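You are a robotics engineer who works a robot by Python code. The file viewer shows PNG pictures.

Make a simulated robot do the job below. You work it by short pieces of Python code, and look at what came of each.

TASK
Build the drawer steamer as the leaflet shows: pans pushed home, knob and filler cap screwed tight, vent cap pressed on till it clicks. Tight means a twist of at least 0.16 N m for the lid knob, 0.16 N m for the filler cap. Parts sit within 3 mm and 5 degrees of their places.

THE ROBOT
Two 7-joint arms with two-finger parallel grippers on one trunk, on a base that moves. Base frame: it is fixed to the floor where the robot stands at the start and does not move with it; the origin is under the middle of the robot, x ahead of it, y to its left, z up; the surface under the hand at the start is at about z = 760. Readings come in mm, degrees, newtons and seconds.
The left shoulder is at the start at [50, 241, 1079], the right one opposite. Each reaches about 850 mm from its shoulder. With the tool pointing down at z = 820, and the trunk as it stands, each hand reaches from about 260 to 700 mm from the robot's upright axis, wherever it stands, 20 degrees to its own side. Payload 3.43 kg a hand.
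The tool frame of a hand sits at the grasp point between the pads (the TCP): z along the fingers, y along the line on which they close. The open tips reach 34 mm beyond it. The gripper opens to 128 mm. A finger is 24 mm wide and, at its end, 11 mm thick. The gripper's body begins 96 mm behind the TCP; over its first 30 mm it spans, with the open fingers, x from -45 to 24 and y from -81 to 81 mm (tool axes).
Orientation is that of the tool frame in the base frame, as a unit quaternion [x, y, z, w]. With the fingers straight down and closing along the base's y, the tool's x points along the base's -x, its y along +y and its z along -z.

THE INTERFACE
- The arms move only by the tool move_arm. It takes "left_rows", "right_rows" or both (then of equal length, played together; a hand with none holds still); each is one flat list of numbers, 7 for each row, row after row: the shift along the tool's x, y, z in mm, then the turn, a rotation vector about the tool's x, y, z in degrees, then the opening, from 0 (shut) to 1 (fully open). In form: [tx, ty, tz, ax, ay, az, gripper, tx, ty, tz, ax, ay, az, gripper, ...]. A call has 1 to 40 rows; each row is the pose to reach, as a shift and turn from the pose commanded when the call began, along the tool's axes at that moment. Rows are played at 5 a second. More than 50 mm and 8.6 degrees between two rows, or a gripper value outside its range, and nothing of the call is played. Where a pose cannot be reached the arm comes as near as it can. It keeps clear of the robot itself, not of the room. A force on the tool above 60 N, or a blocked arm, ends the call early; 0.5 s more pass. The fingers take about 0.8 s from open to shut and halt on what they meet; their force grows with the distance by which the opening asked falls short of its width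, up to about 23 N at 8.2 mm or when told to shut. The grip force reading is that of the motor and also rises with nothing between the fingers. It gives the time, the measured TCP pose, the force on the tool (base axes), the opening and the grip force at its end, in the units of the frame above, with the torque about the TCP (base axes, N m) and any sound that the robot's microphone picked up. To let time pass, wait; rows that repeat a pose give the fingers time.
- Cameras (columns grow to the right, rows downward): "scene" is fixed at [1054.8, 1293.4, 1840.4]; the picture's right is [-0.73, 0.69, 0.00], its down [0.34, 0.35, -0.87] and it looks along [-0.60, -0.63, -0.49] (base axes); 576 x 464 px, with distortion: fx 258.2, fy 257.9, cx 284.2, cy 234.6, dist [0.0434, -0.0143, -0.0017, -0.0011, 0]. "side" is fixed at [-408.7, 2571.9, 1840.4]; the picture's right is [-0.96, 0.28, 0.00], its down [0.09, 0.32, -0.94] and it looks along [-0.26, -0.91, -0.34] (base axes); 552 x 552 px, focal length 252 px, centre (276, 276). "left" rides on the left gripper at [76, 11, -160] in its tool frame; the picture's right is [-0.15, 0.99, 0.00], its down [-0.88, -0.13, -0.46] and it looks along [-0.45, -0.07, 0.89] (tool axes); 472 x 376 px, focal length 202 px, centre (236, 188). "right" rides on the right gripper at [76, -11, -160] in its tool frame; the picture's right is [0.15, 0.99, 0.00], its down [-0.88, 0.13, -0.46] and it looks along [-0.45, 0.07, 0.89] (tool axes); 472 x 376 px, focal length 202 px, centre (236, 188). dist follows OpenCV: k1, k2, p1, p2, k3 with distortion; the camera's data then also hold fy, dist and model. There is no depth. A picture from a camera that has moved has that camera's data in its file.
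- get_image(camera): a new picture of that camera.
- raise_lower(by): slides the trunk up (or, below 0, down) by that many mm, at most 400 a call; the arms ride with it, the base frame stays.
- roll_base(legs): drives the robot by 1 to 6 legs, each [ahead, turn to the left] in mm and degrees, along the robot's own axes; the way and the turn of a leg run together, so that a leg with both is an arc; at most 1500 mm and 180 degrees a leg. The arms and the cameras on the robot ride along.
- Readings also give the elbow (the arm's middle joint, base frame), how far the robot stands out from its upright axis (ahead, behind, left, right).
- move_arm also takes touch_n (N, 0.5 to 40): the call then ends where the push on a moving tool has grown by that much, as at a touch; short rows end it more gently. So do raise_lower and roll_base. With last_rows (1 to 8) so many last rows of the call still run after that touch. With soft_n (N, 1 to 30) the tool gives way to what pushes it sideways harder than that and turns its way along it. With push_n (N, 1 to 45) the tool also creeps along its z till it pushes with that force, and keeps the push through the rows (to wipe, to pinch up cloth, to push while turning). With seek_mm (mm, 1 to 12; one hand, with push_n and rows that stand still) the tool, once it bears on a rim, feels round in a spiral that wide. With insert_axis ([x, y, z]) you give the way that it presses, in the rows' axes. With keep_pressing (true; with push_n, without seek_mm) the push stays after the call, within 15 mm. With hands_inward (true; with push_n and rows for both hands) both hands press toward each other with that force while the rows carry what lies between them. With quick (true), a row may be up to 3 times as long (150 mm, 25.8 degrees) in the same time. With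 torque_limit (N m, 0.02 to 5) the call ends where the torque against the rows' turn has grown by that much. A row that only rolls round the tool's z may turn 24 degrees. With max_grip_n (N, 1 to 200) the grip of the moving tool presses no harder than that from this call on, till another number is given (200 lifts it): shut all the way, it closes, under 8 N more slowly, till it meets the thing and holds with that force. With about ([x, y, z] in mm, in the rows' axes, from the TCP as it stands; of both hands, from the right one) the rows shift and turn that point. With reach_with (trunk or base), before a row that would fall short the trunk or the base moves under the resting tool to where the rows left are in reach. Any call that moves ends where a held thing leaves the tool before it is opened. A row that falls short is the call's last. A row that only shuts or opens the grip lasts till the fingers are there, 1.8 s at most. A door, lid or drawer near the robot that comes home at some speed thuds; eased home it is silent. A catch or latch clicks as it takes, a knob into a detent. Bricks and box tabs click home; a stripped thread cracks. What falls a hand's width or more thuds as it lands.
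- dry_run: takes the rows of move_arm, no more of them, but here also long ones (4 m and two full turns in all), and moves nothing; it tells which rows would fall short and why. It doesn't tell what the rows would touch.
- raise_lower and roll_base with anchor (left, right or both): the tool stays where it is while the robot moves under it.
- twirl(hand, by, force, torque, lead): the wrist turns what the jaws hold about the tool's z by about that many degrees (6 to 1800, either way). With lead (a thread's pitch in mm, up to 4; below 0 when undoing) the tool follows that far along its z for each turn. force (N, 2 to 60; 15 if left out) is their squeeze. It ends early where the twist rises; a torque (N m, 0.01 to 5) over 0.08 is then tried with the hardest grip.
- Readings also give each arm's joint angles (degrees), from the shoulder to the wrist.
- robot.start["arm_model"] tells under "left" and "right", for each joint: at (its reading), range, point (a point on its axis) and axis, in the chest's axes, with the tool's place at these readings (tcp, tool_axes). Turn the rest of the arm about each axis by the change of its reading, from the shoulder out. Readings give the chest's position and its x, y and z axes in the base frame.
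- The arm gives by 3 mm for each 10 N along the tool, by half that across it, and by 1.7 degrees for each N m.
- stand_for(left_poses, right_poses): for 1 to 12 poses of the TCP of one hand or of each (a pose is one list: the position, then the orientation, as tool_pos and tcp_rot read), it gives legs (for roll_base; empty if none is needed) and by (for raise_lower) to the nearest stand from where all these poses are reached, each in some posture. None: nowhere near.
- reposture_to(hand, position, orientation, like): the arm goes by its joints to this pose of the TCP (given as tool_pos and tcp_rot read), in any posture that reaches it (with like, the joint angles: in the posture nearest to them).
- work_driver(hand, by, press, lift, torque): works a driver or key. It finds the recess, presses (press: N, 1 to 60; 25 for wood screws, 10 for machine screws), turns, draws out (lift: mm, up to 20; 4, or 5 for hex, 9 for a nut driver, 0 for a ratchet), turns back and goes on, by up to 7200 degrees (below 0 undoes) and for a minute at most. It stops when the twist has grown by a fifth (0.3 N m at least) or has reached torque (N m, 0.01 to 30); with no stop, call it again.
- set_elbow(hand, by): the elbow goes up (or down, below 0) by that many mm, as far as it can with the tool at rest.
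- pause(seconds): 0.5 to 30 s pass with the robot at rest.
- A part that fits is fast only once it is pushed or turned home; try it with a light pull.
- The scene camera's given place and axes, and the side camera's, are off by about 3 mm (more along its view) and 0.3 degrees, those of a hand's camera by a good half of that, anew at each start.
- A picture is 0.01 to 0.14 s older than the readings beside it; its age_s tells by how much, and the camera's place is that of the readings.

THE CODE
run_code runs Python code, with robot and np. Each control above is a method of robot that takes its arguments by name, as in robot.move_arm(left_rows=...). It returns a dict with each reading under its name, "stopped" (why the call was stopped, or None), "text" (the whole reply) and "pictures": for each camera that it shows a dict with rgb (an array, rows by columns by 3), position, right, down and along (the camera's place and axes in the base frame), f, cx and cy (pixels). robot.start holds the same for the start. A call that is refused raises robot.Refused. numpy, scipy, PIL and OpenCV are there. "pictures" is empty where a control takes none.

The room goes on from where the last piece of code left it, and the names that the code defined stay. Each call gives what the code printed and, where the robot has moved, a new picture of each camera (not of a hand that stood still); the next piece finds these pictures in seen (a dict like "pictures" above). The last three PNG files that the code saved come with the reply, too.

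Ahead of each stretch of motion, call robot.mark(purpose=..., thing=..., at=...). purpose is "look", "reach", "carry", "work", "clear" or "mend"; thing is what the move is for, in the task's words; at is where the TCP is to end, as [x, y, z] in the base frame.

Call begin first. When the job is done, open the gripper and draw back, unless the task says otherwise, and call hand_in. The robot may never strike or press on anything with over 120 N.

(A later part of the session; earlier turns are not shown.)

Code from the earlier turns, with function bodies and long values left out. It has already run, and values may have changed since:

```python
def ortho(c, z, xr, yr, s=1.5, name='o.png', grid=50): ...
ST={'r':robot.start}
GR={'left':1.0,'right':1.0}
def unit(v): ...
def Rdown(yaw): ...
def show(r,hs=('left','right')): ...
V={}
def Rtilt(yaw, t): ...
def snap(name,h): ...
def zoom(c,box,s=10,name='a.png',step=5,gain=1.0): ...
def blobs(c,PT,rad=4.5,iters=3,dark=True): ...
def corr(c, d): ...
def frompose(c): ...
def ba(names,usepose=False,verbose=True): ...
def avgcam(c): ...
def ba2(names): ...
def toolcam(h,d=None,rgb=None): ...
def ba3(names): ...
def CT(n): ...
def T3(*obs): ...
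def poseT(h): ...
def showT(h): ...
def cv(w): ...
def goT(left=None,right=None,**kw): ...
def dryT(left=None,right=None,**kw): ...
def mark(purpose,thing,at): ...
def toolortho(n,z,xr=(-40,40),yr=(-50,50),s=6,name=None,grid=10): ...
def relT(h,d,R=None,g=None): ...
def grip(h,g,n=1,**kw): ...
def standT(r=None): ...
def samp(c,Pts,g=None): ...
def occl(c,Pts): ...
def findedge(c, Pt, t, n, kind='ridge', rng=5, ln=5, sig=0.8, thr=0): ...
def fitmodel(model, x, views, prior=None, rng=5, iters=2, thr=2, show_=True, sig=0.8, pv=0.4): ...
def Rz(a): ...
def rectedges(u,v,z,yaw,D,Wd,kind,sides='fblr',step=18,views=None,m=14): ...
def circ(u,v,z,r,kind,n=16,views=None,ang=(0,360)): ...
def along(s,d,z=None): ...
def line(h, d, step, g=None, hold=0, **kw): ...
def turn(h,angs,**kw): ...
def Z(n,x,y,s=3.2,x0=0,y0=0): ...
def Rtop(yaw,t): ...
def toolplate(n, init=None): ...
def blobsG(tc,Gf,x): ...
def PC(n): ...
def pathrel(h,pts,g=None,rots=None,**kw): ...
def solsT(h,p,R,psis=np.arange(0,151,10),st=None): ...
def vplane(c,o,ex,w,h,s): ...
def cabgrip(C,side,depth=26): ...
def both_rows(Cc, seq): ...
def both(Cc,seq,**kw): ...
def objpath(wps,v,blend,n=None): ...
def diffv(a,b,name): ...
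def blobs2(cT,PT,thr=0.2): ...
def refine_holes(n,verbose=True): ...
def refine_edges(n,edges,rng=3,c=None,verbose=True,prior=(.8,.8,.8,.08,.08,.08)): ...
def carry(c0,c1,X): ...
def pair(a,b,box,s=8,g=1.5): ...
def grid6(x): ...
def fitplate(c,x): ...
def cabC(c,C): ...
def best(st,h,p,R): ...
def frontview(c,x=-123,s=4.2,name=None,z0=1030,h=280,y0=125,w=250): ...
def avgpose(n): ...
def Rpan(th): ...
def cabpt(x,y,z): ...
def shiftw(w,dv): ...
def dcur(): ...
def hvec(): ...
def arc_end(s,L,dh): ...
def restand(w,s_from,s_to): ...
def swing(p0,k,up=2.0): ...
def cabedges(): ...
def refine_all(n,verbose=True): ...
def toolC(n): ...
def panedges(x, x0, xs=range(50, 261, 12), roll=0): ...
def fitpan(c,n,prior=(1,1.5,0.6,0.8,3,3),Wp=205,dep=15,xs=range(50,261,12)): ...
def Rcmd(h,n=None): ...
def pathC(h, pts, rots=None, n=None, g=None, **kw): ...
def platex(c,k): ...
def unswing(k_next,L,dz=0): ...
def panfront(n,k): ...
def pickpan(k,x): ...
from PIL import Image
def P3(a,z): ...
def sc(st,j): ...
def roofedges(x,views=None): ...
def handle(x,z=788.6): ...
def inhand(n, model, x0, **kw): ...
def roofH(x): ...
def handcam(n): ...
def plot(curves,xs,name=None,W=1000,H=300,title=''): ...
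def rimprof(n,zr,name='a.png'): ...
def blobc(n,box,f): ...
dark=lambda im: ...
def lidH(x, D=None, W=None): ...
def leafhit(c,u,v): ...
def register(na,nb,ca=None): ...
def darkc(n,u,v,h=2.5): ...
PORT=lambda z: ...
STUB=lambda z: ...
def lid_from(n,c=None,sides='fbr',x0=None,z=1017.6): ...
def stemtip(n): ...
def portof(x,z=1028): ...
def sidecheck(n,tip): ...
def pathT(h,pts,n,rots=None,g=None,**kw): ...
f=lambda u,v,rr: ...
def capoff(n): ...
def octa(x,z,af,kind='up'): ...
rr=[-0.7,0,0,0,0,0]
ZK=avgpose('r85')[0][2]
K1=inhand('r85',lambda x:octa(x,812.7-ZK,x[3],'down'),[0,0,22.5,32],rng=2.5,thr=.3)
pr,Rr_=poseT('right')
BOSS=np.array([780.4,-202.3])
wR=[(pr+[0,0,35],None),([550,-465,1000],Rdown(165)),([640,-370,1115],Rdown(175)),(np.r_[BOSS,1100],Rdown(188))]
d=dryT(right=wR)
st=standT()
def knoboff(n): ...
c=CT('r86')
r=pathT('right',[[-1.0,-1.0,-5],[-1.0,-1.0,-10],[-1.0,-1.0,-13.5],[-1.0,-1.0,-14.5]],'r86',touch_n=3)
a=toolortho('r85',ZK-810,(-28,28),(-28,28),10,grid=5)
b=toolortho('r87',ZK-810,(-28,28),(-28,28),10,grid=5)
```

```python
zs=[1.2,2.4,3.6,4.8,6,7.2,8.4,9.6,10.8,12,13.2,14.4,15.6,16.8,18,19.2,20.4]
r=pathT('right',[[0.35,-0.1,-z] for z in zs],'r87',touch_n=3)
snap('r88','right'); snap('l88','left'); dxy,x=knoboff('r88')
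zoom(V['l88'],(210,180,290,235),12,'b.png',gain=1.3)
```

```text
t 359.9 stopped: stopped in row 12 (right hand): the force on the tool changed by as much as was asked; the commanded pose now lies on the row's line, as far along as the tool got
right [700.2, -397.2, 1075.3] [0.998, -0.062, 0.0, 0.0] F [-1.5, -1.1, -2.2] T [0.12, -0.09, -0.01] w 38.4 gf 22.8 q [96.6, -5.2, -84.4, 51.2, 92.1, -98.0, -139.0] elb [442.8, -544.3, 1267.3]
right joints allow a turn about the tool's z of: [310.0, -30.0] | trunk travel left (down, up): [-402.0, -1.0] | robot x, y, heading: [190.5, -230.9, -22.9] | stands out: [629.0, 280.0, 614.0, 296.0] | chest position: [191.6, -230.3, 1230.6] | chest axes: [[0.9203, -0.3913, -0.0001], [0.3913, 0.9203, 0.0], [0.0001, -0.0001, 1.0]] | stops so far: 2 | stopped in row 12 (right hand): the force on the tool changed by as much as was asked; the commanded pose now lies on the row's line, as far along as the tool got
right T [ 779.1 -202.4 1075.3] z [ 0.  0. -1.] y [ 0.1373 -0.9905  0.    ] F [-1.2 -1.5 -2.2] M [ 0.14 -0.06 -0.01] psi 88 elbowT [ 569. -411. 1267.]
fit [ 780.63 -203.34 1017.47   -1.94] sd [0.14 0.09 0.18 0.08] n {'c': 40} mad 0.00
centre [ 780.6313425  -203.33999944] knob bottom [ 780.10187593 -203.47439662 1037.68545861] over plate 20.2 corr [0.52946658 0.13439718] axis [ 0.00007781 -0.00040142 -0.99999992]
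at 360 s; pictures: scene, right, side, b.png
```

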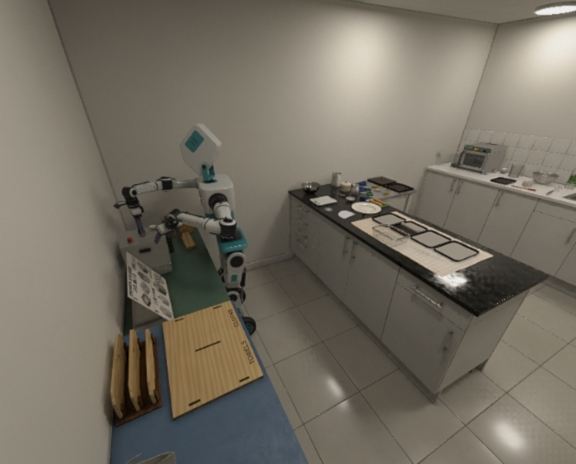

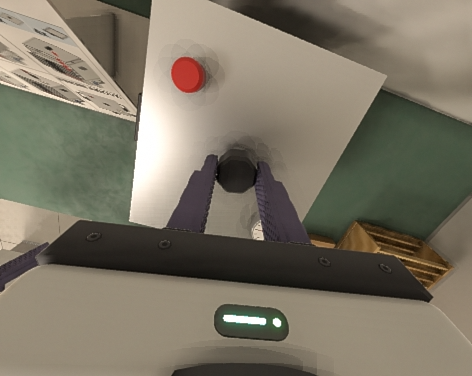

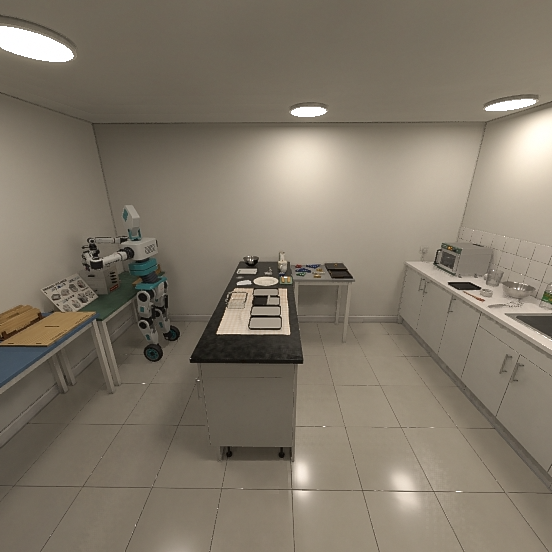

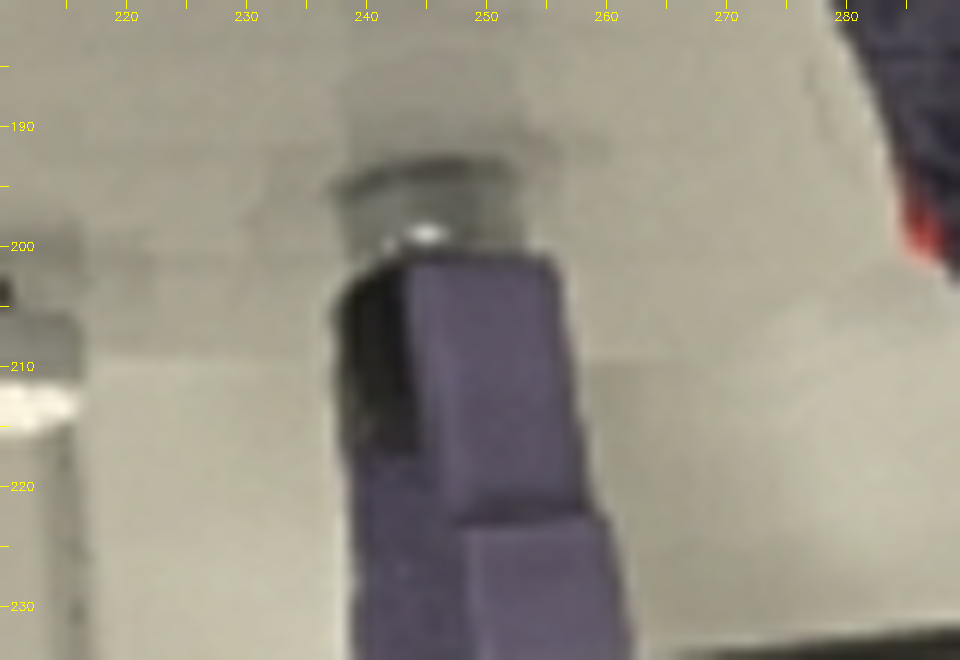

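```python
mark('work','knob',np.r_[BOSS,1069])
r=turn('right',[8,22]+list(range(40,281,20))+[290],push_n=5,torque_limit=0.12)
print([l for l in r['text'].split('\n') if not l.startswith(('left','right','chest'))])
snap('r89','right'); snap('l89','left'); dxy,x=knoboff('r89')
zoom(V['l89'],(210,180,290,235),12,'b.png',gain=1.3)
```

```text
t 364.3 stopped: None
right [701.0, -399.3, 1072.5] [0.854, 0.521, -0.002, 0.0] F [-1.9, -3.7, 3.9] T [0.05, 0.03, 0.06] w 38.4 gf 23.1 q [89.0, -7.4, -68.6, 50.5, 75.0, -106.1, 149.9] elb [449.5, -538.6, 1232.8]
right joints allow a turn about the tool's z of: [20.0, -320.0] | trunk travel left (down, up): [-402.0, -1.0] | robot x, y, heading: [190.5, -230.9, -22.9] | stands out: [601.0, 280.0, 614.0, 299.0] | chest position: [191.5, -230.3, 1230.9] | chest axes: [[0.9202, -0.3914, 0.0004], [0.3914, 0.9202, 0.0007], [-0.0006, -0.0005, 1.0]] | stops so far: 2
right T [ 780.5 -204.3 1072.5] z [-0.0028 -0.0029 -1.    ] y [ 0.9773 -0.2118 -0.0021] F [-0.9 -4.1  3.9] M [0.04 0.04 0.06] psi 70 elbowT [ 574. -404. 1233.]
['time_s: 364.3', 'trunk travel left (down, up): [-402.0, -1.0]', 'robot x, y, heading: [190.5, -230.9, -22.9]', 'stands out: [601.0, 280.0, 614.0, 299.0]', 'stops so far: 2']
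fit [ 780.35 -203.06 1016.13   -1.91] sd [0.1  0.11 0.18 0.08] n {'c': 43} mad 0.04
centre [ 780.34667979 -203.06317287] knob bottom [ 780.65505139 -203.64886124 1035.25607662] over plate 19.1 corr [-0.3083716   0.58568837] axis [-0.00222335 -0.00366709 -0.9999908 ]
at 365 s; pictures: scene, right, side, b.png
```

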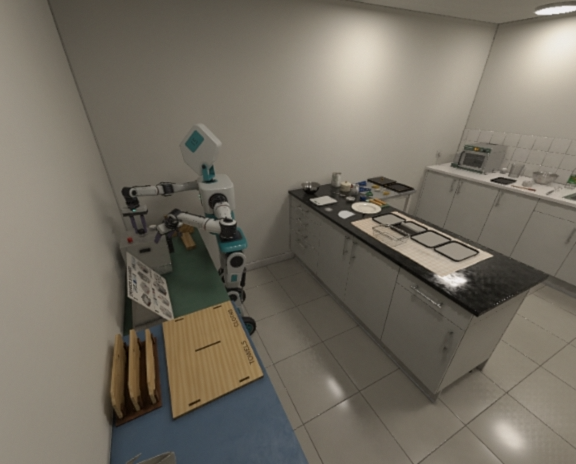

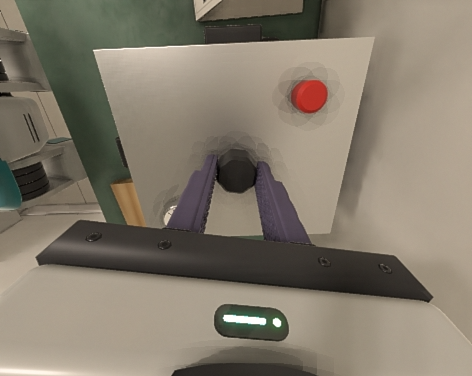

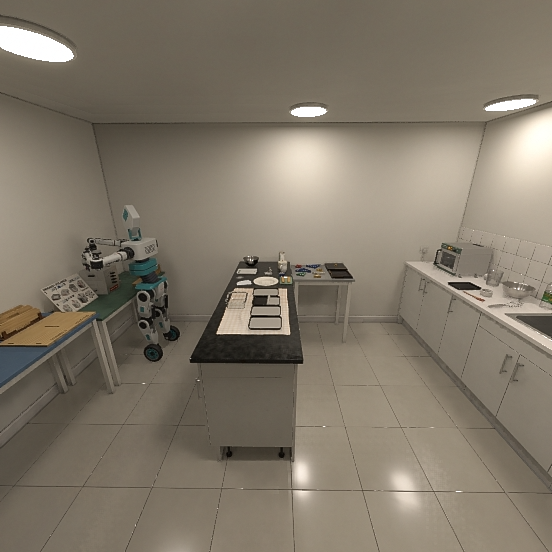

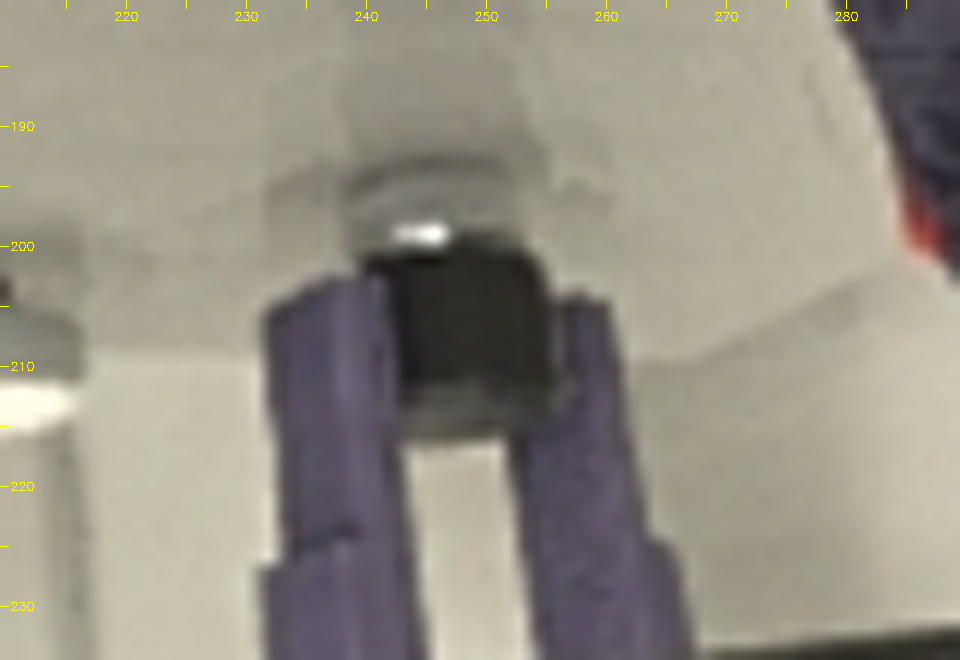

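```python
r=robot.twirl(hand='right',by=900,force=15,torque=0.24,lead=3); ST['r']=r; GR['right']=r['right_gripper_width']/128
show(r,['right']); showT('right')
print([l for l in r['text'].split('\n') if not l.startswith(('left','right_','chest'))])
snap('r90','right'); snap('l90','left')
x=lid_from('r90',sides='blrf')
zoom(V['l90'],(210,180,290,235),12,'b.png',gain=1.3)
```

```text
t 427.8 stopped: None
right [701.8, -398.1, 1077.3] [0.814, -0.581, -0.002, 0.0] F [-0.3, 0.1, -0.4] T [0.01, -0.02, -0.04] w 58.9 gf 0.1 q [90.9, -6.7, -71.9, 50.4, 79.2, -104.4, -76.0] elb [445.7, -542.4, 1243.6]
trunk travel left (down, up): [-400.0, 1.0] | robot x, y, heading: [190.5, -230.9, -22.9] | stands out: [619.0, 280.0, 614.0, 297.0] | chest position: [191.8, -230.8, 1232.5] | chest axes: [[0.9203, -0.3913, 0.0], [0.3913, 0.9203, 0.0], [0.0, 0.0, 1.0]] | stops so far: 2 | fingers rolled: 675.0 | strokes: 5
right T [ 780.9 -202.9 1077.3] z [-0.0037  0.0014 -1.    ] y [-0.8294 -0.5587  0.0023] F [-0.3  0.  -0.4] M [ 0.01 -0.02 -0.04] psi 74 elbowT [ 571. -409. 1244.]
['time_s: 427.8', 'trunk travel left (down, up): [-400.0, 1.0]', 'robot x, y, heading: [190.5, -230.9, -22.9]', 'stands out: [619.0, 280.0, 614.0, 297.0]', 'stops so far: 2', 'fingers rolled: 675.0', 'strokes: 5']
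fit [ 780.8  -203.38 1017.05   -1.79] sd [0.11 0.11 0.17 0.08] n {'c': 37} mad 0.02
at 428 s; pictures: scene, right, left, side, b.png
```

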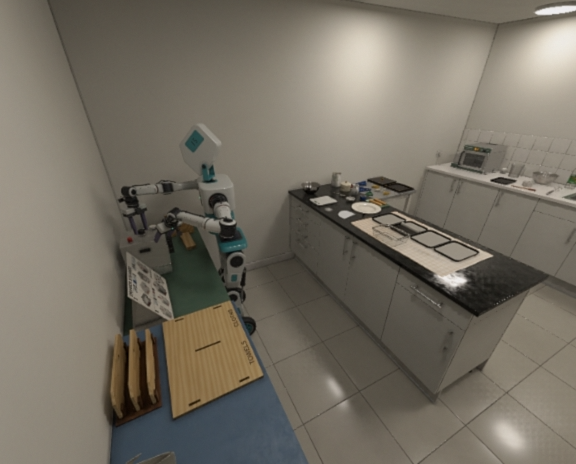

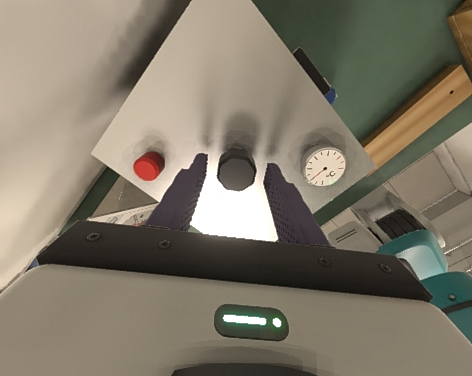

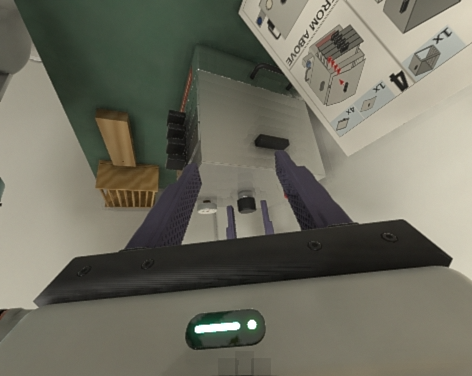

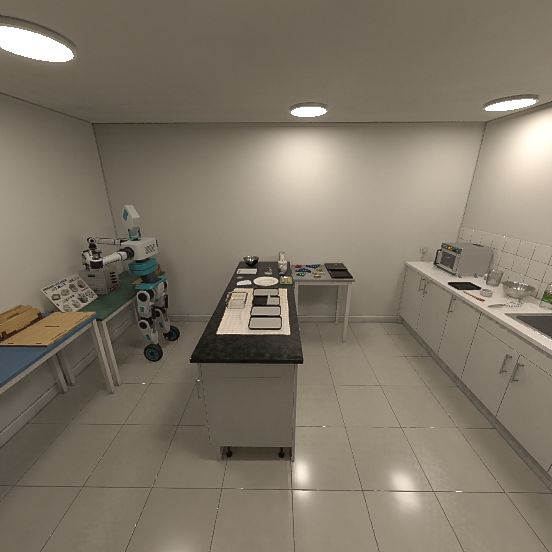

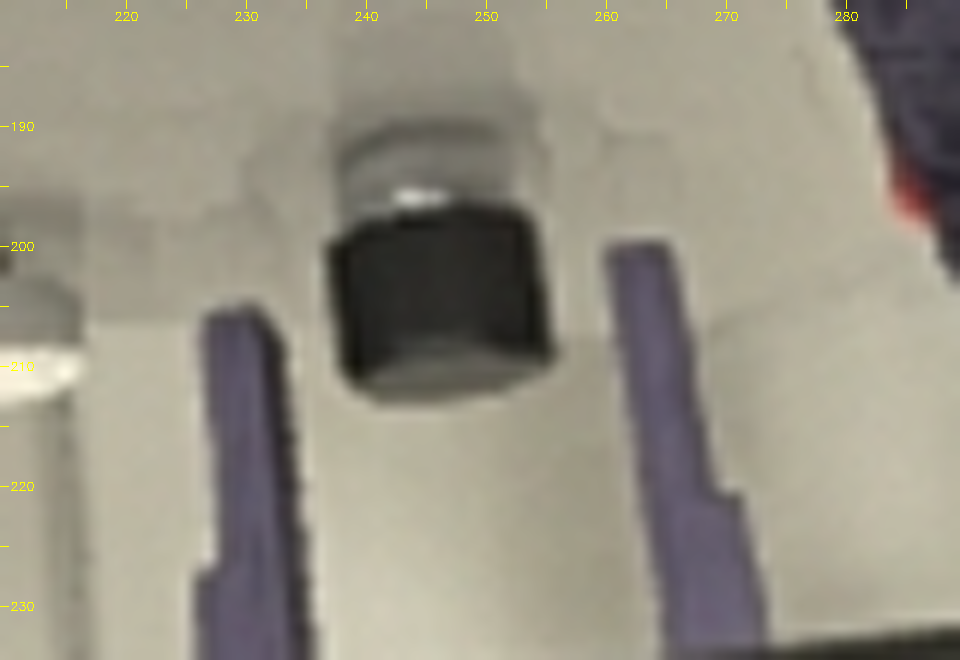

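```python
print(r['text'])
def vprof(n,off=0,zs=np.arange(1005,1075,0.25),w=3):
    c=CT(n); o=np.array(c['position']); B=np.r_[BOSS,0]; hz=unit((B-o)*[1,1,0]); lat=np.cross([0,0,1],hz)
    P=B+lat*off+np.array([0,0,1.])*zs[None,:,None]+np.linspace(-w,w,7)[:,None,None]*lat
    return samp(c,P).mean(0)
zs=np.arange(1005,1075,0.25)
a=plot([vprof(n) for n in ('l84','l89','l90')],zs,W=1500,H=400); b=plot([vprof(n,-9,w=2) for n in ('l84','l88','l89','l90')],zs,W=1500,H=400)
Image.fromarray(np.vstack([a,b])).save('a.png')
print([avgpose(n)[0].round(1) for n in ('l84','l88','l89','l90')])
```

```text
time_s: 427.8
left_tool_pos: [645.0, -158.5, 1095.0]
left_tcp_rot: [0.58, 0.731, -0.222, 0.282]
left_wrist_force: [-0.5, 0.7, -0.8]
left_mean force: [0.02, -0.15, 0.07]
left_torque: [0.02, 0.01, 0.0]
left_gripper_width: 75.8
left_finger_force: 0.1
left_joint angles: [88.0, 92.3, -79.6, 133.0, 106.1, -55.0, -15.6]
left_elbow: [459.0, 256.6, 1237.2]
right_tool_pos: [701.8, -398.1, 1077.3]
right_tcp_rot: [0.814, -0.581, -0.002, 0.0]
right_wrist_force: [-0.3, 0.1, -0.4]
right_mean force: [0.12, 0.0, -0.06]
right_torque: [0.01, -0.02, -0.04]
right_gripper_width: 58.9
right_finger_force: 0.1
right_joint angles: [90.9, -6.7, -71.9, 50.4, 79.2, -104.4, -76.0]
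right_elbow: [445.7, -542.4, 1243.6]
trunk travel left (down, up): [-400.0, 1.0]
robot x, y, heading: [190.5, -230.9, -22.9]
stands out: [619.0, 280.0, 614.0, 297.0]
chest position: [191.8, -230.8, 1232.5]
chest axes: [[0.9203, -0.3913, 0.0], [0.3913, 0.9203, 0.0], [0.0, 0.0, 1.0]]
stops so far: 2
fingers rolled: 675.0
strokes: 5
[array([ 664.9,   15.5, 1088.1]), array([ 665. ,   15.5, 1088.1]), array([ 664.5,   15. , 1088.4]), array([ 664.3,   15. , 1095.5])]
at 428 s; pictures: a.png
```

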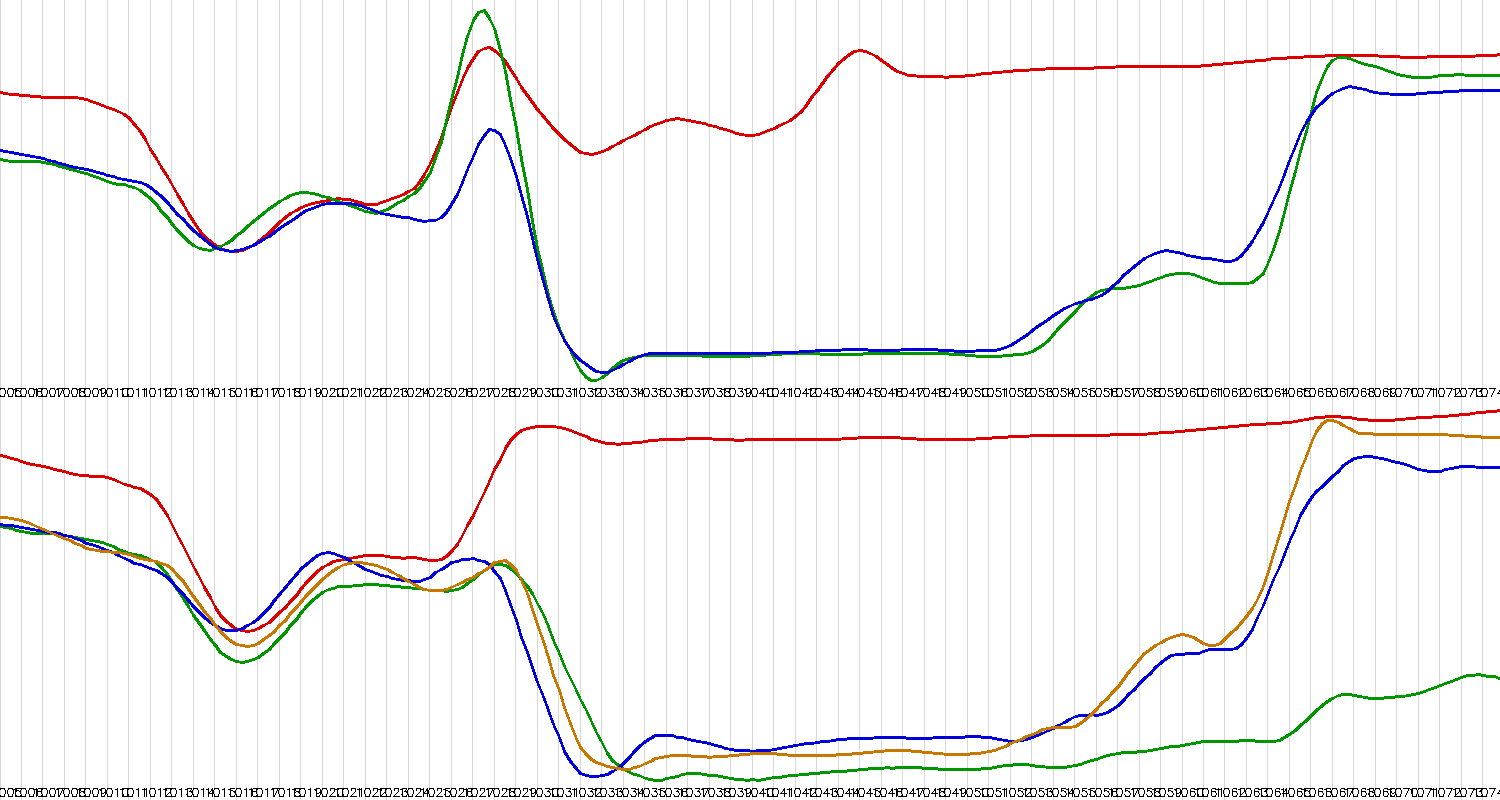

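```python
p,R=avgpose('r90'); print(p)
c=CT('r90'); x=lid_from('r90',sides='blrf')
ims=[ortho(c,z,(755,805),(-228,-178),s=10,name=None,grid=5) for z in (1052,1054,1056)]
Image.fromarray(np.clip(np.hstack(ims)*1.3,0,255).astype(np.uint8)).save('a.png')
toolortho('r90',p[2]-1054,(-32,32),(-36,36),10,name='b.png',grid=5)
def octaside(x,z,af,ks):
    E=octa(x,z,af); return [E[2*k+j] for k in ks for j in (0,1)]
for n in ('r88','r89','r90'):
    c=CT(n); x=lid_from(n,sides='blrf'); p,R=avgpose(n); yaw=np.degrees(np.arctan2(*(-R.apply([1,0,0]))[[1,0]]))
    y=fitmodel(lambda y:octaside([x[0],x[1],yaw-22.5+y[1]],y[0],y[2],(7,0,1)),[1055,0,38],{'r':c},rng=3,thr=2,pv=0.01,prior=np.array([20,8,0.01]))
    print(n,'yaw',round(yaw,1),'chamfer edge over plate',round(y[0]-x[2],2))
```

```text
[ 781.17425551 -203.72378614 1077.53659767]
fit [ 780.8  -203.38 1017.05   -1.79] sd [0.11 0.11 0.17 0.08] n {'c': 37} mad 0.02
fit [ 780.63 -203.34 1017.47   -1.94] sd [0.14 0.09 0.18 0.08] n {'c': 40} mad 0.00
fit [1058.78    0.92   38.  ] sd [0.41 3.25 0.01] n {'r': 6} mad 0.07
r88 yaw -172.0 chamfer edge over plate 41.31
fit [ 780.35 -203.06 1016.13   -1.91] sd [0.1  0.11 0.18 0.08] n {'c': 43} mad 0.04
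fit [1055.98    0.29   38.  ] sd [0.42 3.42 0.01] n {'r': 6} mad 0.17
r89 yaw -102.2 chamfer edge over plate 39.85
fit [ 780.8  -203.38 1017.05   -1.79] sd [0.11 0.11 0.17 0.08] n {'c': 37} mad 0.02
fit [1055.14   -0.92   38.  ] sd [0.4  3.15 0.01] n {'r': 6} mad 0.01
r90 yaw 123.9 chamfer edge over plate 38.09
at 428 s; pictures: a.png, b.png
```

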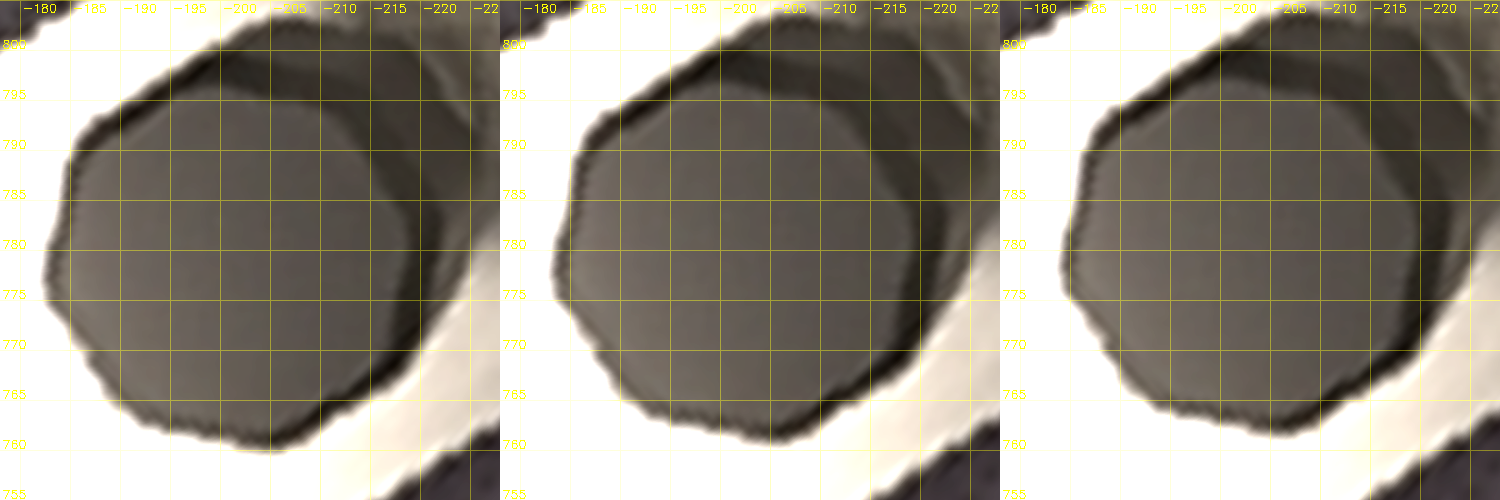

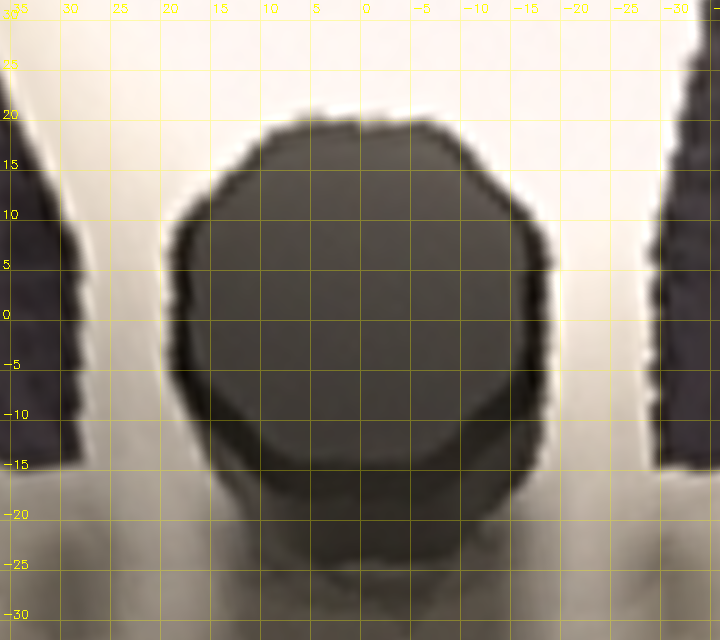

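```python
r=robot.move_arm(right_rows=[0,0,3.5,0,0,0,54/128, 0,0,6,0,0,0,48/128, 0,0,6,0,0,0,0, 0,0,6,0,0,0,0]); ST['r']=r; GR['right']=0.; show(r,['right']); showT('right')
assert 36<r['right_gripper_width']<41
r=turn('right',[5,14]+list(range(26,231,12))+[236],push_n=4,torque_limit=0.11)
print([l for l in r['text'].split('\n') if not l.startswith(('left','right_','chest'))])
def knobh(n):
    c=CT(n); x=lid_from(n,sides='blrf'); p,R=avgpose(n); yaw=np.degrees(np.arctan2(*(-R.apply([1,0,0]))[[1,0]]))
    y=fitmodel(lambda y:octaside([x[0],x[1],yaw-22.5+y[1]],y[0],y[2],(7,0,1)),[1054,0,38],{'r':c},rng=3,thr=2,pv=0.01,prior=np.array([20,8,0.01]))
    print(n,'tcp',p.round(1),'yaw',round(yaw,1),'chamfer edge over plate',round(y[0]-x[2],2),'tcp over plate',round(p[2]-x[2],1))
snap('r91','right'); snap('l91','left'); knobh('r91')
zoom(V['l91'],(210,180,290,235),12,'b.png',gain=1.3)
```

```text
t 429.2 stopped: None
right [701.8, -398.3, 1071.8] [0.814, -0.581, -0.002, 0.0] F [-0.1, -0.4, 0.3] T [0.03, -0.03, 0.02] w 38.6 gf 23.0 q [90.2, -6.4, -72.1, 51.0, 78.9, -104.0, -75.8] elb [444.2, -541.5, 1240.5]
right joints allow a turn about the tool's z of: [250.0, -90.0] | trunk travel left (down, up): [-400.0, 1.0] | robot x, y, heading: [190.5, -230.9, -22.9] | stands out: [618.0, 280.0, 614.0, 297.0] | chest position: [191.8, -230.8, 1232.5] | chest axes: [[0.9202, -0.3913, 0.0], [0.3913, 0.9202, -0.0001], [0.0, 0.0001, 1.0]] | stops so far: 2
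right T [ 781.  -203.1 1071.8] z [-0.0037  0.0014 -1.    ] y [-0.8294 -0.5587  0.0023] F [ 0.  -0.4  0.3] M [ 0.04 -0.02  0.02] psi 74 elbowT [ 569. -408. 1240.]
t 434.1 stopped: None
right [701.3, -399.9, 1071.3] [0.897, 0.443, -0.001, 0.001] F [-2.4, -1.3, 3.1] T [-0.02, 0.02, 0.02] w 38.6 gf 23.4 q [79.7, -12.3, -48.4, 51.1, 51.6, -115.1, 155.2] elb [448.7, -515.8, 1192.4]
right joints allow a turn about the tool's z of: [10.0, -330.0] | trunk travel left (down, up): [-400.0, 1.0] | robot x, y, heading: [190.5, -230.9, -22.9] | stands out: [603.0, 280.0, 614.0, 302.0] | chest position: [191.3, -230.9, 1232.5] | chest axes: [[0.9202, -0.3914, 0.0005], [0.3914, 0.9202, 0.0003], [-0.0005, -0.0001, 1.0]] | stops so far: 2
right T [ 780.9 -204.8 1071.3] z [-0.0002 -0.0028 -1.    ] y [ 0.9243 -0.3816  0.0009] F [-2.  -1.9  3.1] M [-0.02  0.01  0.02] psi 46 elbowT [ 567. -382. 1192.]
['time_s: 434.1', "right joints allow a turn about the tool's z of: [10.0, -330.0]", 'trunk travel left (down, up): [-400.0, 1.0]', 'robot x, y, heading: [190.5, -230.9, -22.9]', 'stands out: [603.0, 280.0, 614.0, 302.0]', 'stops so far: 2']
fit [ 780.72 -204.47 1017.59   -1.82] sd [0.09 0.1  0.15 0.07] n {'c': 46} mad 0.04
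fit [1055.3    -1.05   38.  ] sd [0.4  3.2  0.01] n {'r': 6} mad 0.03
r91 tcp [ 781.  -204.5 1071.2] yaw -112.5 chamfer edge over plate 37.71 tcp over plate 53.6
at 435 s; pictures: scene, right, side, b.png
```

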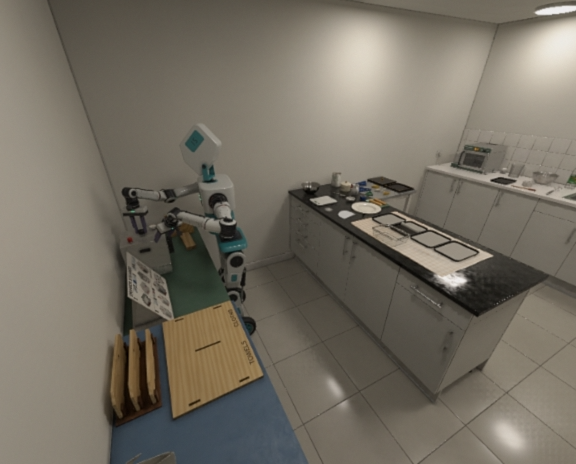

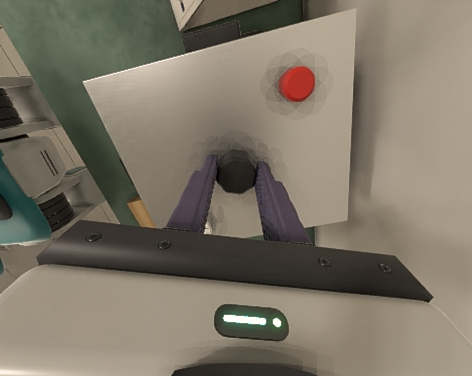

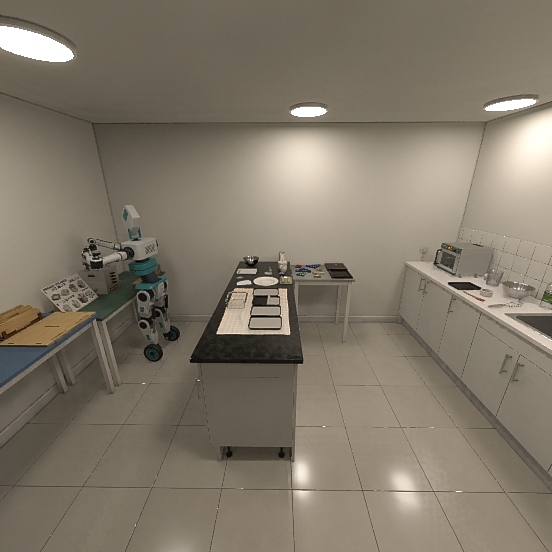

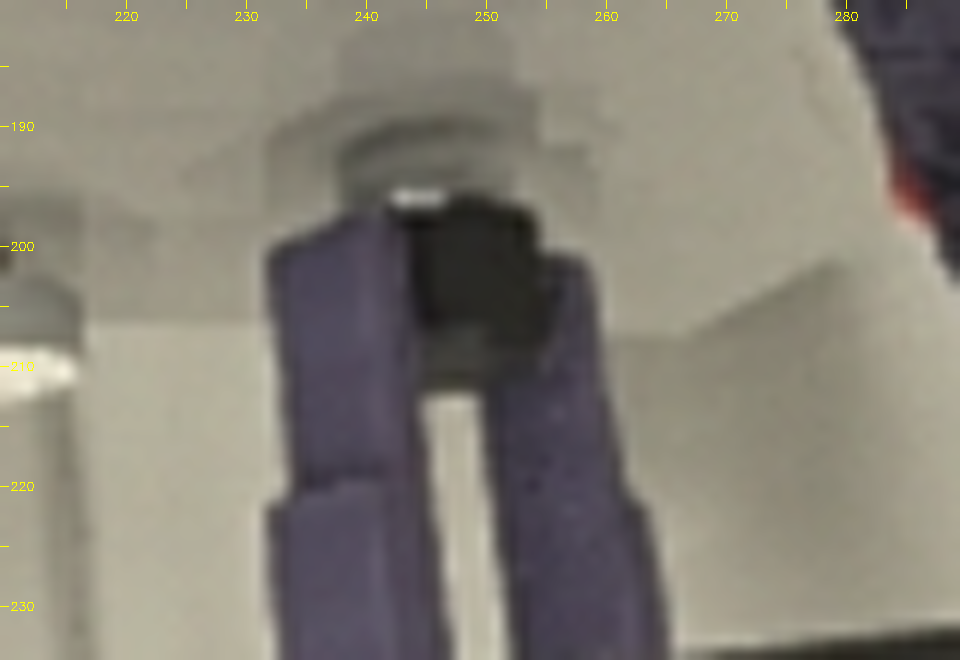

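```python
def regrip(back,dz=-1.8):
    g=52/128; rows=[0,0,dz,0,0,0,g]
    angs=[6,18]+list(np.linspace(38,back-14,int(np.ceil((back-52)/22.5))+1))+[back-3,back]
    r=robot.move_arm(right_rows=rows+rows); 
    rows=[]
    for a in angs: rows+=[0,0,0,0,0,-float(a),g]
    rows+=[0,0,0,0,0,-float(back),0]*2
    r=robot.move_arm(right_rows=rows); ST['r']=r; GR['right']=0.; show(r,['right']); showT('right'); return r
r=regrip(270)
assert 36<r['right_gripper_width']<41
r=turn('right',[5,14]+list(range(26,255,12))+[260],push_n=4,torque_limit=0.11)
print([l for l in r['text'].split('\n') if not l.startswith(('left','right_','chest'))])
snap('r92','right'); snap('l92','left'); knobh('r92')
zoom(V['l92'],(210,180,290,235),12,'b.png',gain=1.3)
```

```text
t 443.1 stopped: None
right [700.4, -399.0, 1071.9] [0.948, -0.318, -0.001, 0.001] F [0.3, 0.3, -1.0] T [-0.01, -0.04, 0.01] w 38.8 gf 23.6 q [92.7, -6.1, -76.2, 50.7, 83.5, -102.4, -109.6] elb [444.5, -541.8, 1243.3]
right joints allow a turn about the tool's z of: [280.0, -60.0] | trunk travel left (down, up): [-400.0, 1.0] | robot x, y, heading: [190.5, -230.9, -22.9] | stands out: [633.0, 280.0, 614.0, 297.0] | chest position: [193.2, -229.9, 1226.7] | chest axes: [[0.9202, -0.3913, 0.0], [0.3913, 0.9202, -0.0001], [0.0, 0.0001, 1.0]] | stops so far: 2
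right T [ 779.8 -204.1 1071.9] z [-0.0021 -0.0019 -1.    ] y [-0.376  -0.9266  0.0025] F [ 0.2  0.4 -1. ] M [ 0.   -0.04  0.01] psi 78 elbowT [ 570. -408. 1243.]
t 447.9 stopped: stopped in row 21 (right hand): the torque grew by the amount asked; the commanded pose is now the measured one
right [701.0, -399.0, 1069.7] [0.628, 0.778, 0.001, 0.0] F [-0.4, 1.0, 0.0] T [0.02, 0.03, -0.16] w 38.8 gf 22.7 q [84.3, -9.2, -58.1, 51.3, 63.6, -111.0, 108.7] elb [449.5, -528.8, 1205.6]
right joints allow a turn about the tool's z of: [60.0, -280.0] | trunk travel left (down, up): [-398.0, 3.0] | robot x, y, heading: [190.5, -230.9, -22.9] | stands out: [601.0, 280.0, 614.0, 299.0] | chest position: [193.2, -229.8, 1226.7] | chest axes: [[0.9202, -0.3913, 0.0], [0.3913, 0.9202, -0.0001], [0.0, 0.0001, 1.0]] | stops so far: 2 | stopped in row 21 (right hand): the torque grew by the amount asked; the commanded pose is now the measured one
right T [ 780.4 -204.  1069.7] z [ 0.0008  0.0018 -1.    ] y [0.8896 0.4568 0.0016] F [-0.6  0.9  0. ] M [ 0.01  0.03 -0.16] psi 58 elbowT [ 571. -394. 1206.]
['time_s: 447.9', "right joints allow a turn about the tool's z of: [60.0, -280.0]", 'trunk travel left (down, up): [-398.0, 3.0]', 'robot x, y, heading: [190.5, -230.9, -22.9]', 'stands out: [601.0, 280.0, 614.0, 299.0]', 'stops so far: 2', 'stopped in row 21 (right hand): the torque grew by the amount asked; the commanded pose is now the measured one']
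fit [ 780.44 -204.29 1016.32   -1.79] sd [0.11 0.1  0.15 0.08] n {'c': 42} mad 0.11
fit [1053.57    0.01   38.  ] sd [0.39 3.16 0.01] n {'r': 6} mad 0.00
r92 tcp [ 780.3 -203.8 1069.4] yaw -62.8 chamfer edge over plate 37.25 tcp over plate 53.1
at 448 s; pictures: scene, right, side, b.png
```

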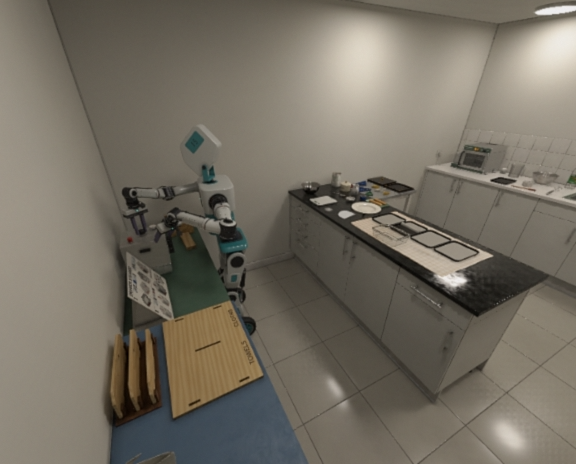

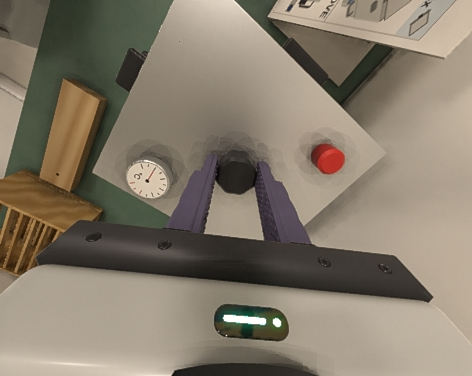

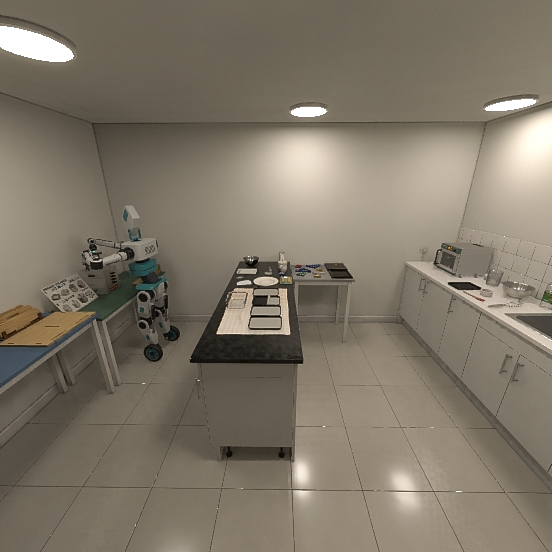

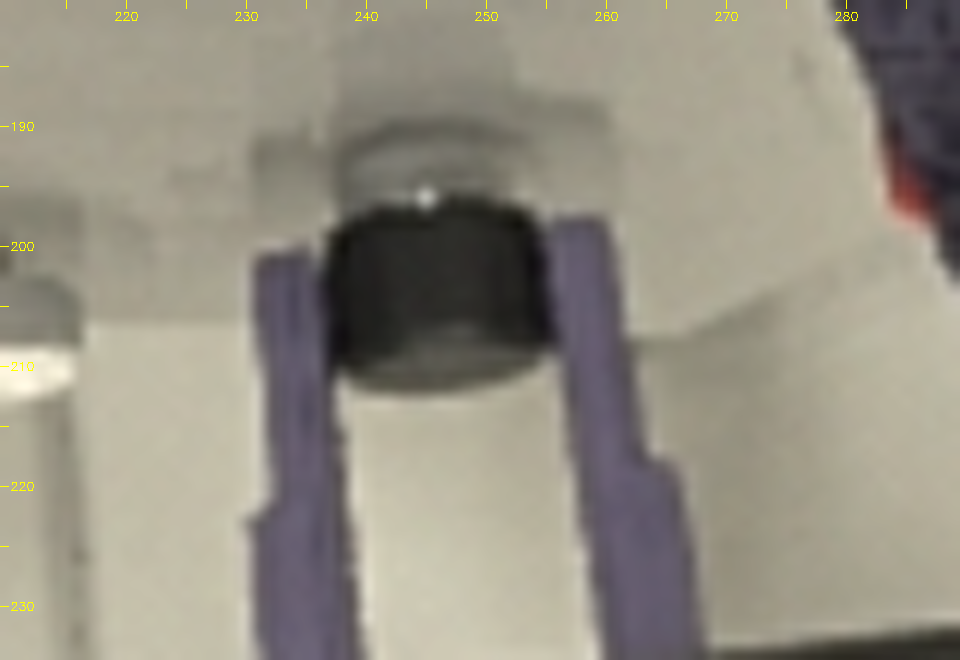

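```python
r=turn('right',[0.6,1.0,1.0,1.0]); print(r['right_torque'],r.get('right_mean force'))
```

```text
t 452.8 stopped: None
right [701.0, -399.0, 1069.7] [0.63, 0.777, 0.0, 0.001] F [0.7, -0.1, 1.7] T [-0.02, 0.06, 0.18] w 38.8 gf 22.7 q [85.6, -8.3, -61.6, 51.5, 67.6, -109.2, 109.9] elb [448.5, -530.8, 1214.7]
right joints allow a turn about the tool's z of: [60.0, -280.0] | trunk travel left (down, up): [-398.0, 3.0] | robot x, y, heading: [190.5, -230.9, -22.9] | stands out: [601.0, 280.0, 614.0, 299.0] | chest position: [192.3, -229.8, 1227.9] | chest axes: [[0.9202, -0.3914, 0.0001], [0.3914, 0.9202, 0.0001], [-0.0001, -0.0001, 1.0]] | stops so far: 2
right T [ 780.4 -204.  1069.7] z [ 0.0018 -0.0008 -1.    ] y [0.8916 0.4529 0.0013] F [0.7 0.1 1.7] M [-0.03  0.05  0.18] psi 62 elbowT [ 571. -397. 1215.]
[-0.02, 0.06, 0.18] [0.26, -0.74, 2.46]
at 453 s; pictures: scene, side
```

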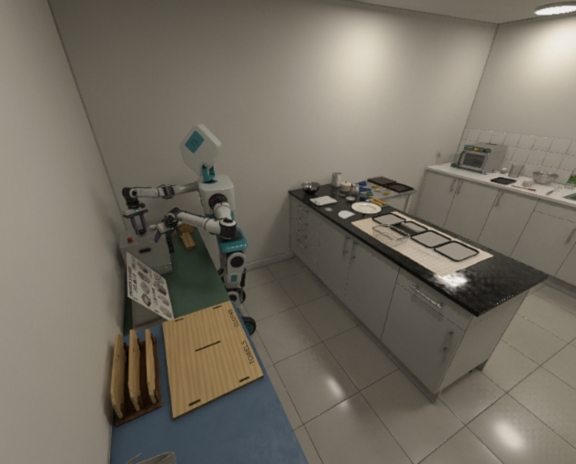

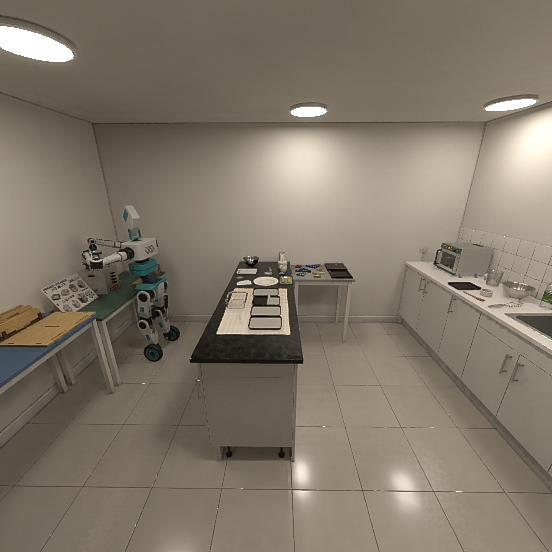

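```python
r=turn('right',list(np.arange(0.3,6.01,0.3)),torque_limit=0.08); print(r['right_torque'],r.get('heard'))
print([l for l in r['text'].split('\n') if not l.startswith(('left','right_','chest'))])
```

```text
t 462.6 stopped: stopped in row 17 (right hand): the torque grew by the amount asked; the commanded pose is now the measured one
right [701.5, -398.5, 1069.7] [0.663, 0.748, 0.001, 0.0] F [-0.3, 0.5, 0.2] T [0.04, 0.02, -0.01] w 38.8 gf 23.1 q [88.4, -7.2, -67.3, 51.1, 74.0, -106.5, 115.8] elb [447.0, -539.9, 1227.6]
right joints allow a turn about the tool's z of: [60.0, -280.0] | trunk travel left (down, up): [-398.0, 3.0] | robot x, y, heading: [190.5, -230.9, -22.9] | stands out: [603.0, 280.0, 614.0, 298.0] | chest position: [191.9, -230.0, 1226.5] | chest axes: [[0.9202, -0.3914, 0.0], [0.3914, 0.9202, -0.0002], [0.0, 0.0002, 1.0]] | stops so far: 2 | stopped in row 17 (right hand): the torque grew by the amount asked; the commanded pose is now the measured one
right T [ 780.7 -203.4 1069.7] z [ 0.0009  0.0018 -1.    ] y [0.9279 0.3729 0.0015] F [-0.4  0.4  0.2] M [ 0.03  0.03 -0.01] psi 68 elbowT [ 572. -406. 1228.]
[0.04, 0.02, -0.01] None
['time_s: 462.6', "right joints allow a turn about the tool's z of: [60.0, -280.0]", 'trunk travel left (down, up): [-398.0, 3.0]', 'robot x, y, heading: [190.5, -230.9, -22.9]', 'stands out: [603.0, 280.0, 614.0, 298.0]', 'stops so far: 2', 'stopped in row 17 (right hand): the torque grew by the amount asked; the commanded pose is now the measured one']
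at 463 s; pictures: scene, right, side
```

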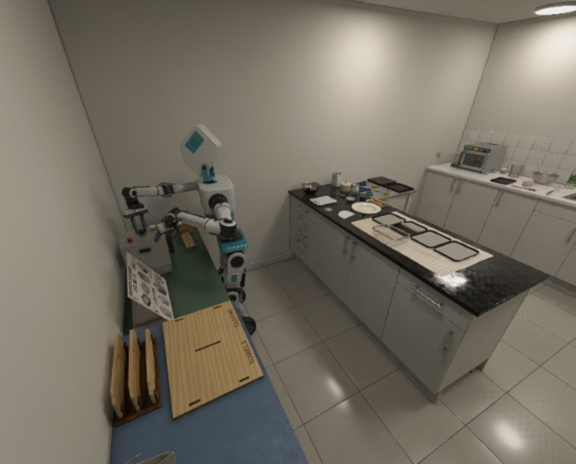

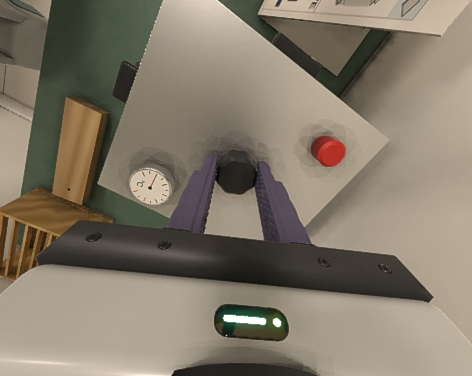

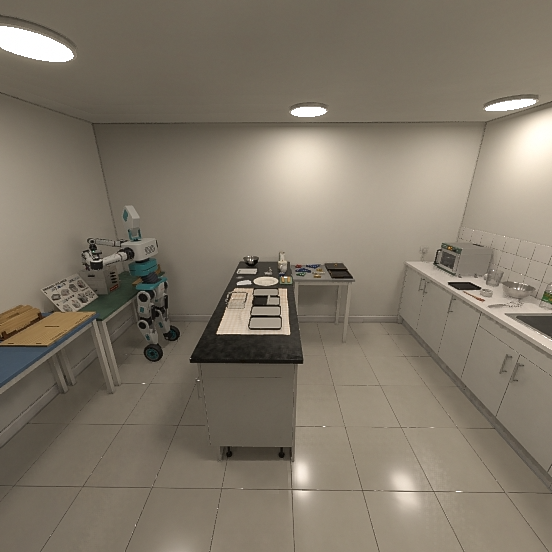

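```python
snap('r93','right'); knobh('r93')
mark('clear','knob',[605,-470,1070])
r=grip('right',58/128)
pr,Rr_=poseT('right')
wR=[(pr+[0,0,52],None,62/128),([690,-345,1125],Rtilt(-20,10),80/128),([605,-470,1070],Rtilt(45,40),100/128)]
d=dryT(right=wR); print(d['text'])
assert 'every row is in reach' in d['text']
r=goT(right=wR,v=40,blend=22)
snap('r94','right'); snap('l94','left')
Image.fromarray(V['r94']['rgb'][20:250,100:400]).resize((1500,1150),Image.BICUBIC).save('a.png')
Image.fromarray(V['l94']['rgb'][30:240,140:350]).resize((1050,1050),Image.BICUBIC).save('b.png')
```

```text
fit [ 781.62 -204.1  1016.94   -2.14] sd [0.1  0.1  0.15 0.08] n {'c': 43} mad 0.03
fit [1054.07   -0.37   38.  ] sd [0.4  3.2  0.01] n {'r': 6} mad 0.03
r93 tcp [ 781.5 -203.5 1070. ] yaw -68.1 chamfer edge over plate 37.13 tcp over plate 53.0
t 467.1 stopped: None
right [701.4, -398.5, 1069.7] [0.663, 0.748, 0.001, 0.0] F [-0.1, 0.2, -0.5] T [-0.01, -0.02, -0.04] w 57.6 gf 0.1 q [88.4, -7.2, -67.3, 51.1, 74.0, -106.5, 115.7] elb [447.0, -539.9, 1227.6]
right joints allow a turn about the tool's z of: [60.0, -280.0] | trunk travel left (down, up): [-398.0, 3.0] | robot x, y, heading: [190.5, -230.9, -22.9] | stands out: [603.0, 280.0, 614.0, 298.0] | chest position: [191.9, -230.1, 1226.5] | chest axes: [[0.9202, -0.3913, 0.0], [0.3913, 0.9202, 0.0], [0.0, 0.0, 1.0]] | stops so far: 2
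right T [ 780.6 -203.4 1069.7] z [ 0.0009  0.0018 -1.    ] y [0.9279 0.3729 0.0015] F [-0.1  0.2 -0.5] M [-0.   -0.02 -0.04] psi 68 elbowT [ 572. -406. 1228.]
every row is in reach
every row is in reach
t 472.0 stopped: None
right [462.3, -612.3, 1069.7] [-0.246, 0.907, 0.089, 0.331] F [-0.3, 0.6, -0.6] T [-0.03, -0.03, -0.03] w 103.0 gf 0.0 q [78.2, 89.8, -73.3, 131.3, 102.5, -54.5, -14.6] elb [42.9, -763.7, 1229.4]
right joints allow a turn about the tool's z of: [180.0, -150.0] | trunk travel left (down, up): [-398.0, 3.0] | robot x, y, heading: [190.5, -230.9, -22.9] | stands out: [467.0, 280.0, 614.0, 613.0] | chest position: [192.5, -229.0, 1229.3] | chest axes: [[0.9202, -0.3913, 0.0001], [0.3913, 0.9202, 0.0], [-0.0001, 0.0, 1.0]] | stops so far: 2
right T [ 605.  -471.8 1069.7] z [ 0.4535  0.457  -0.7652] y [-0.711   0.7031 -0.0014] F [-0.4  0.5 -0.6] M [-0.02 -0.04 -0.03] psi 88 elbowT [ 239. -727. 1229.]
at 472 s; pictures: scene, right, side, a.png, b.png
```

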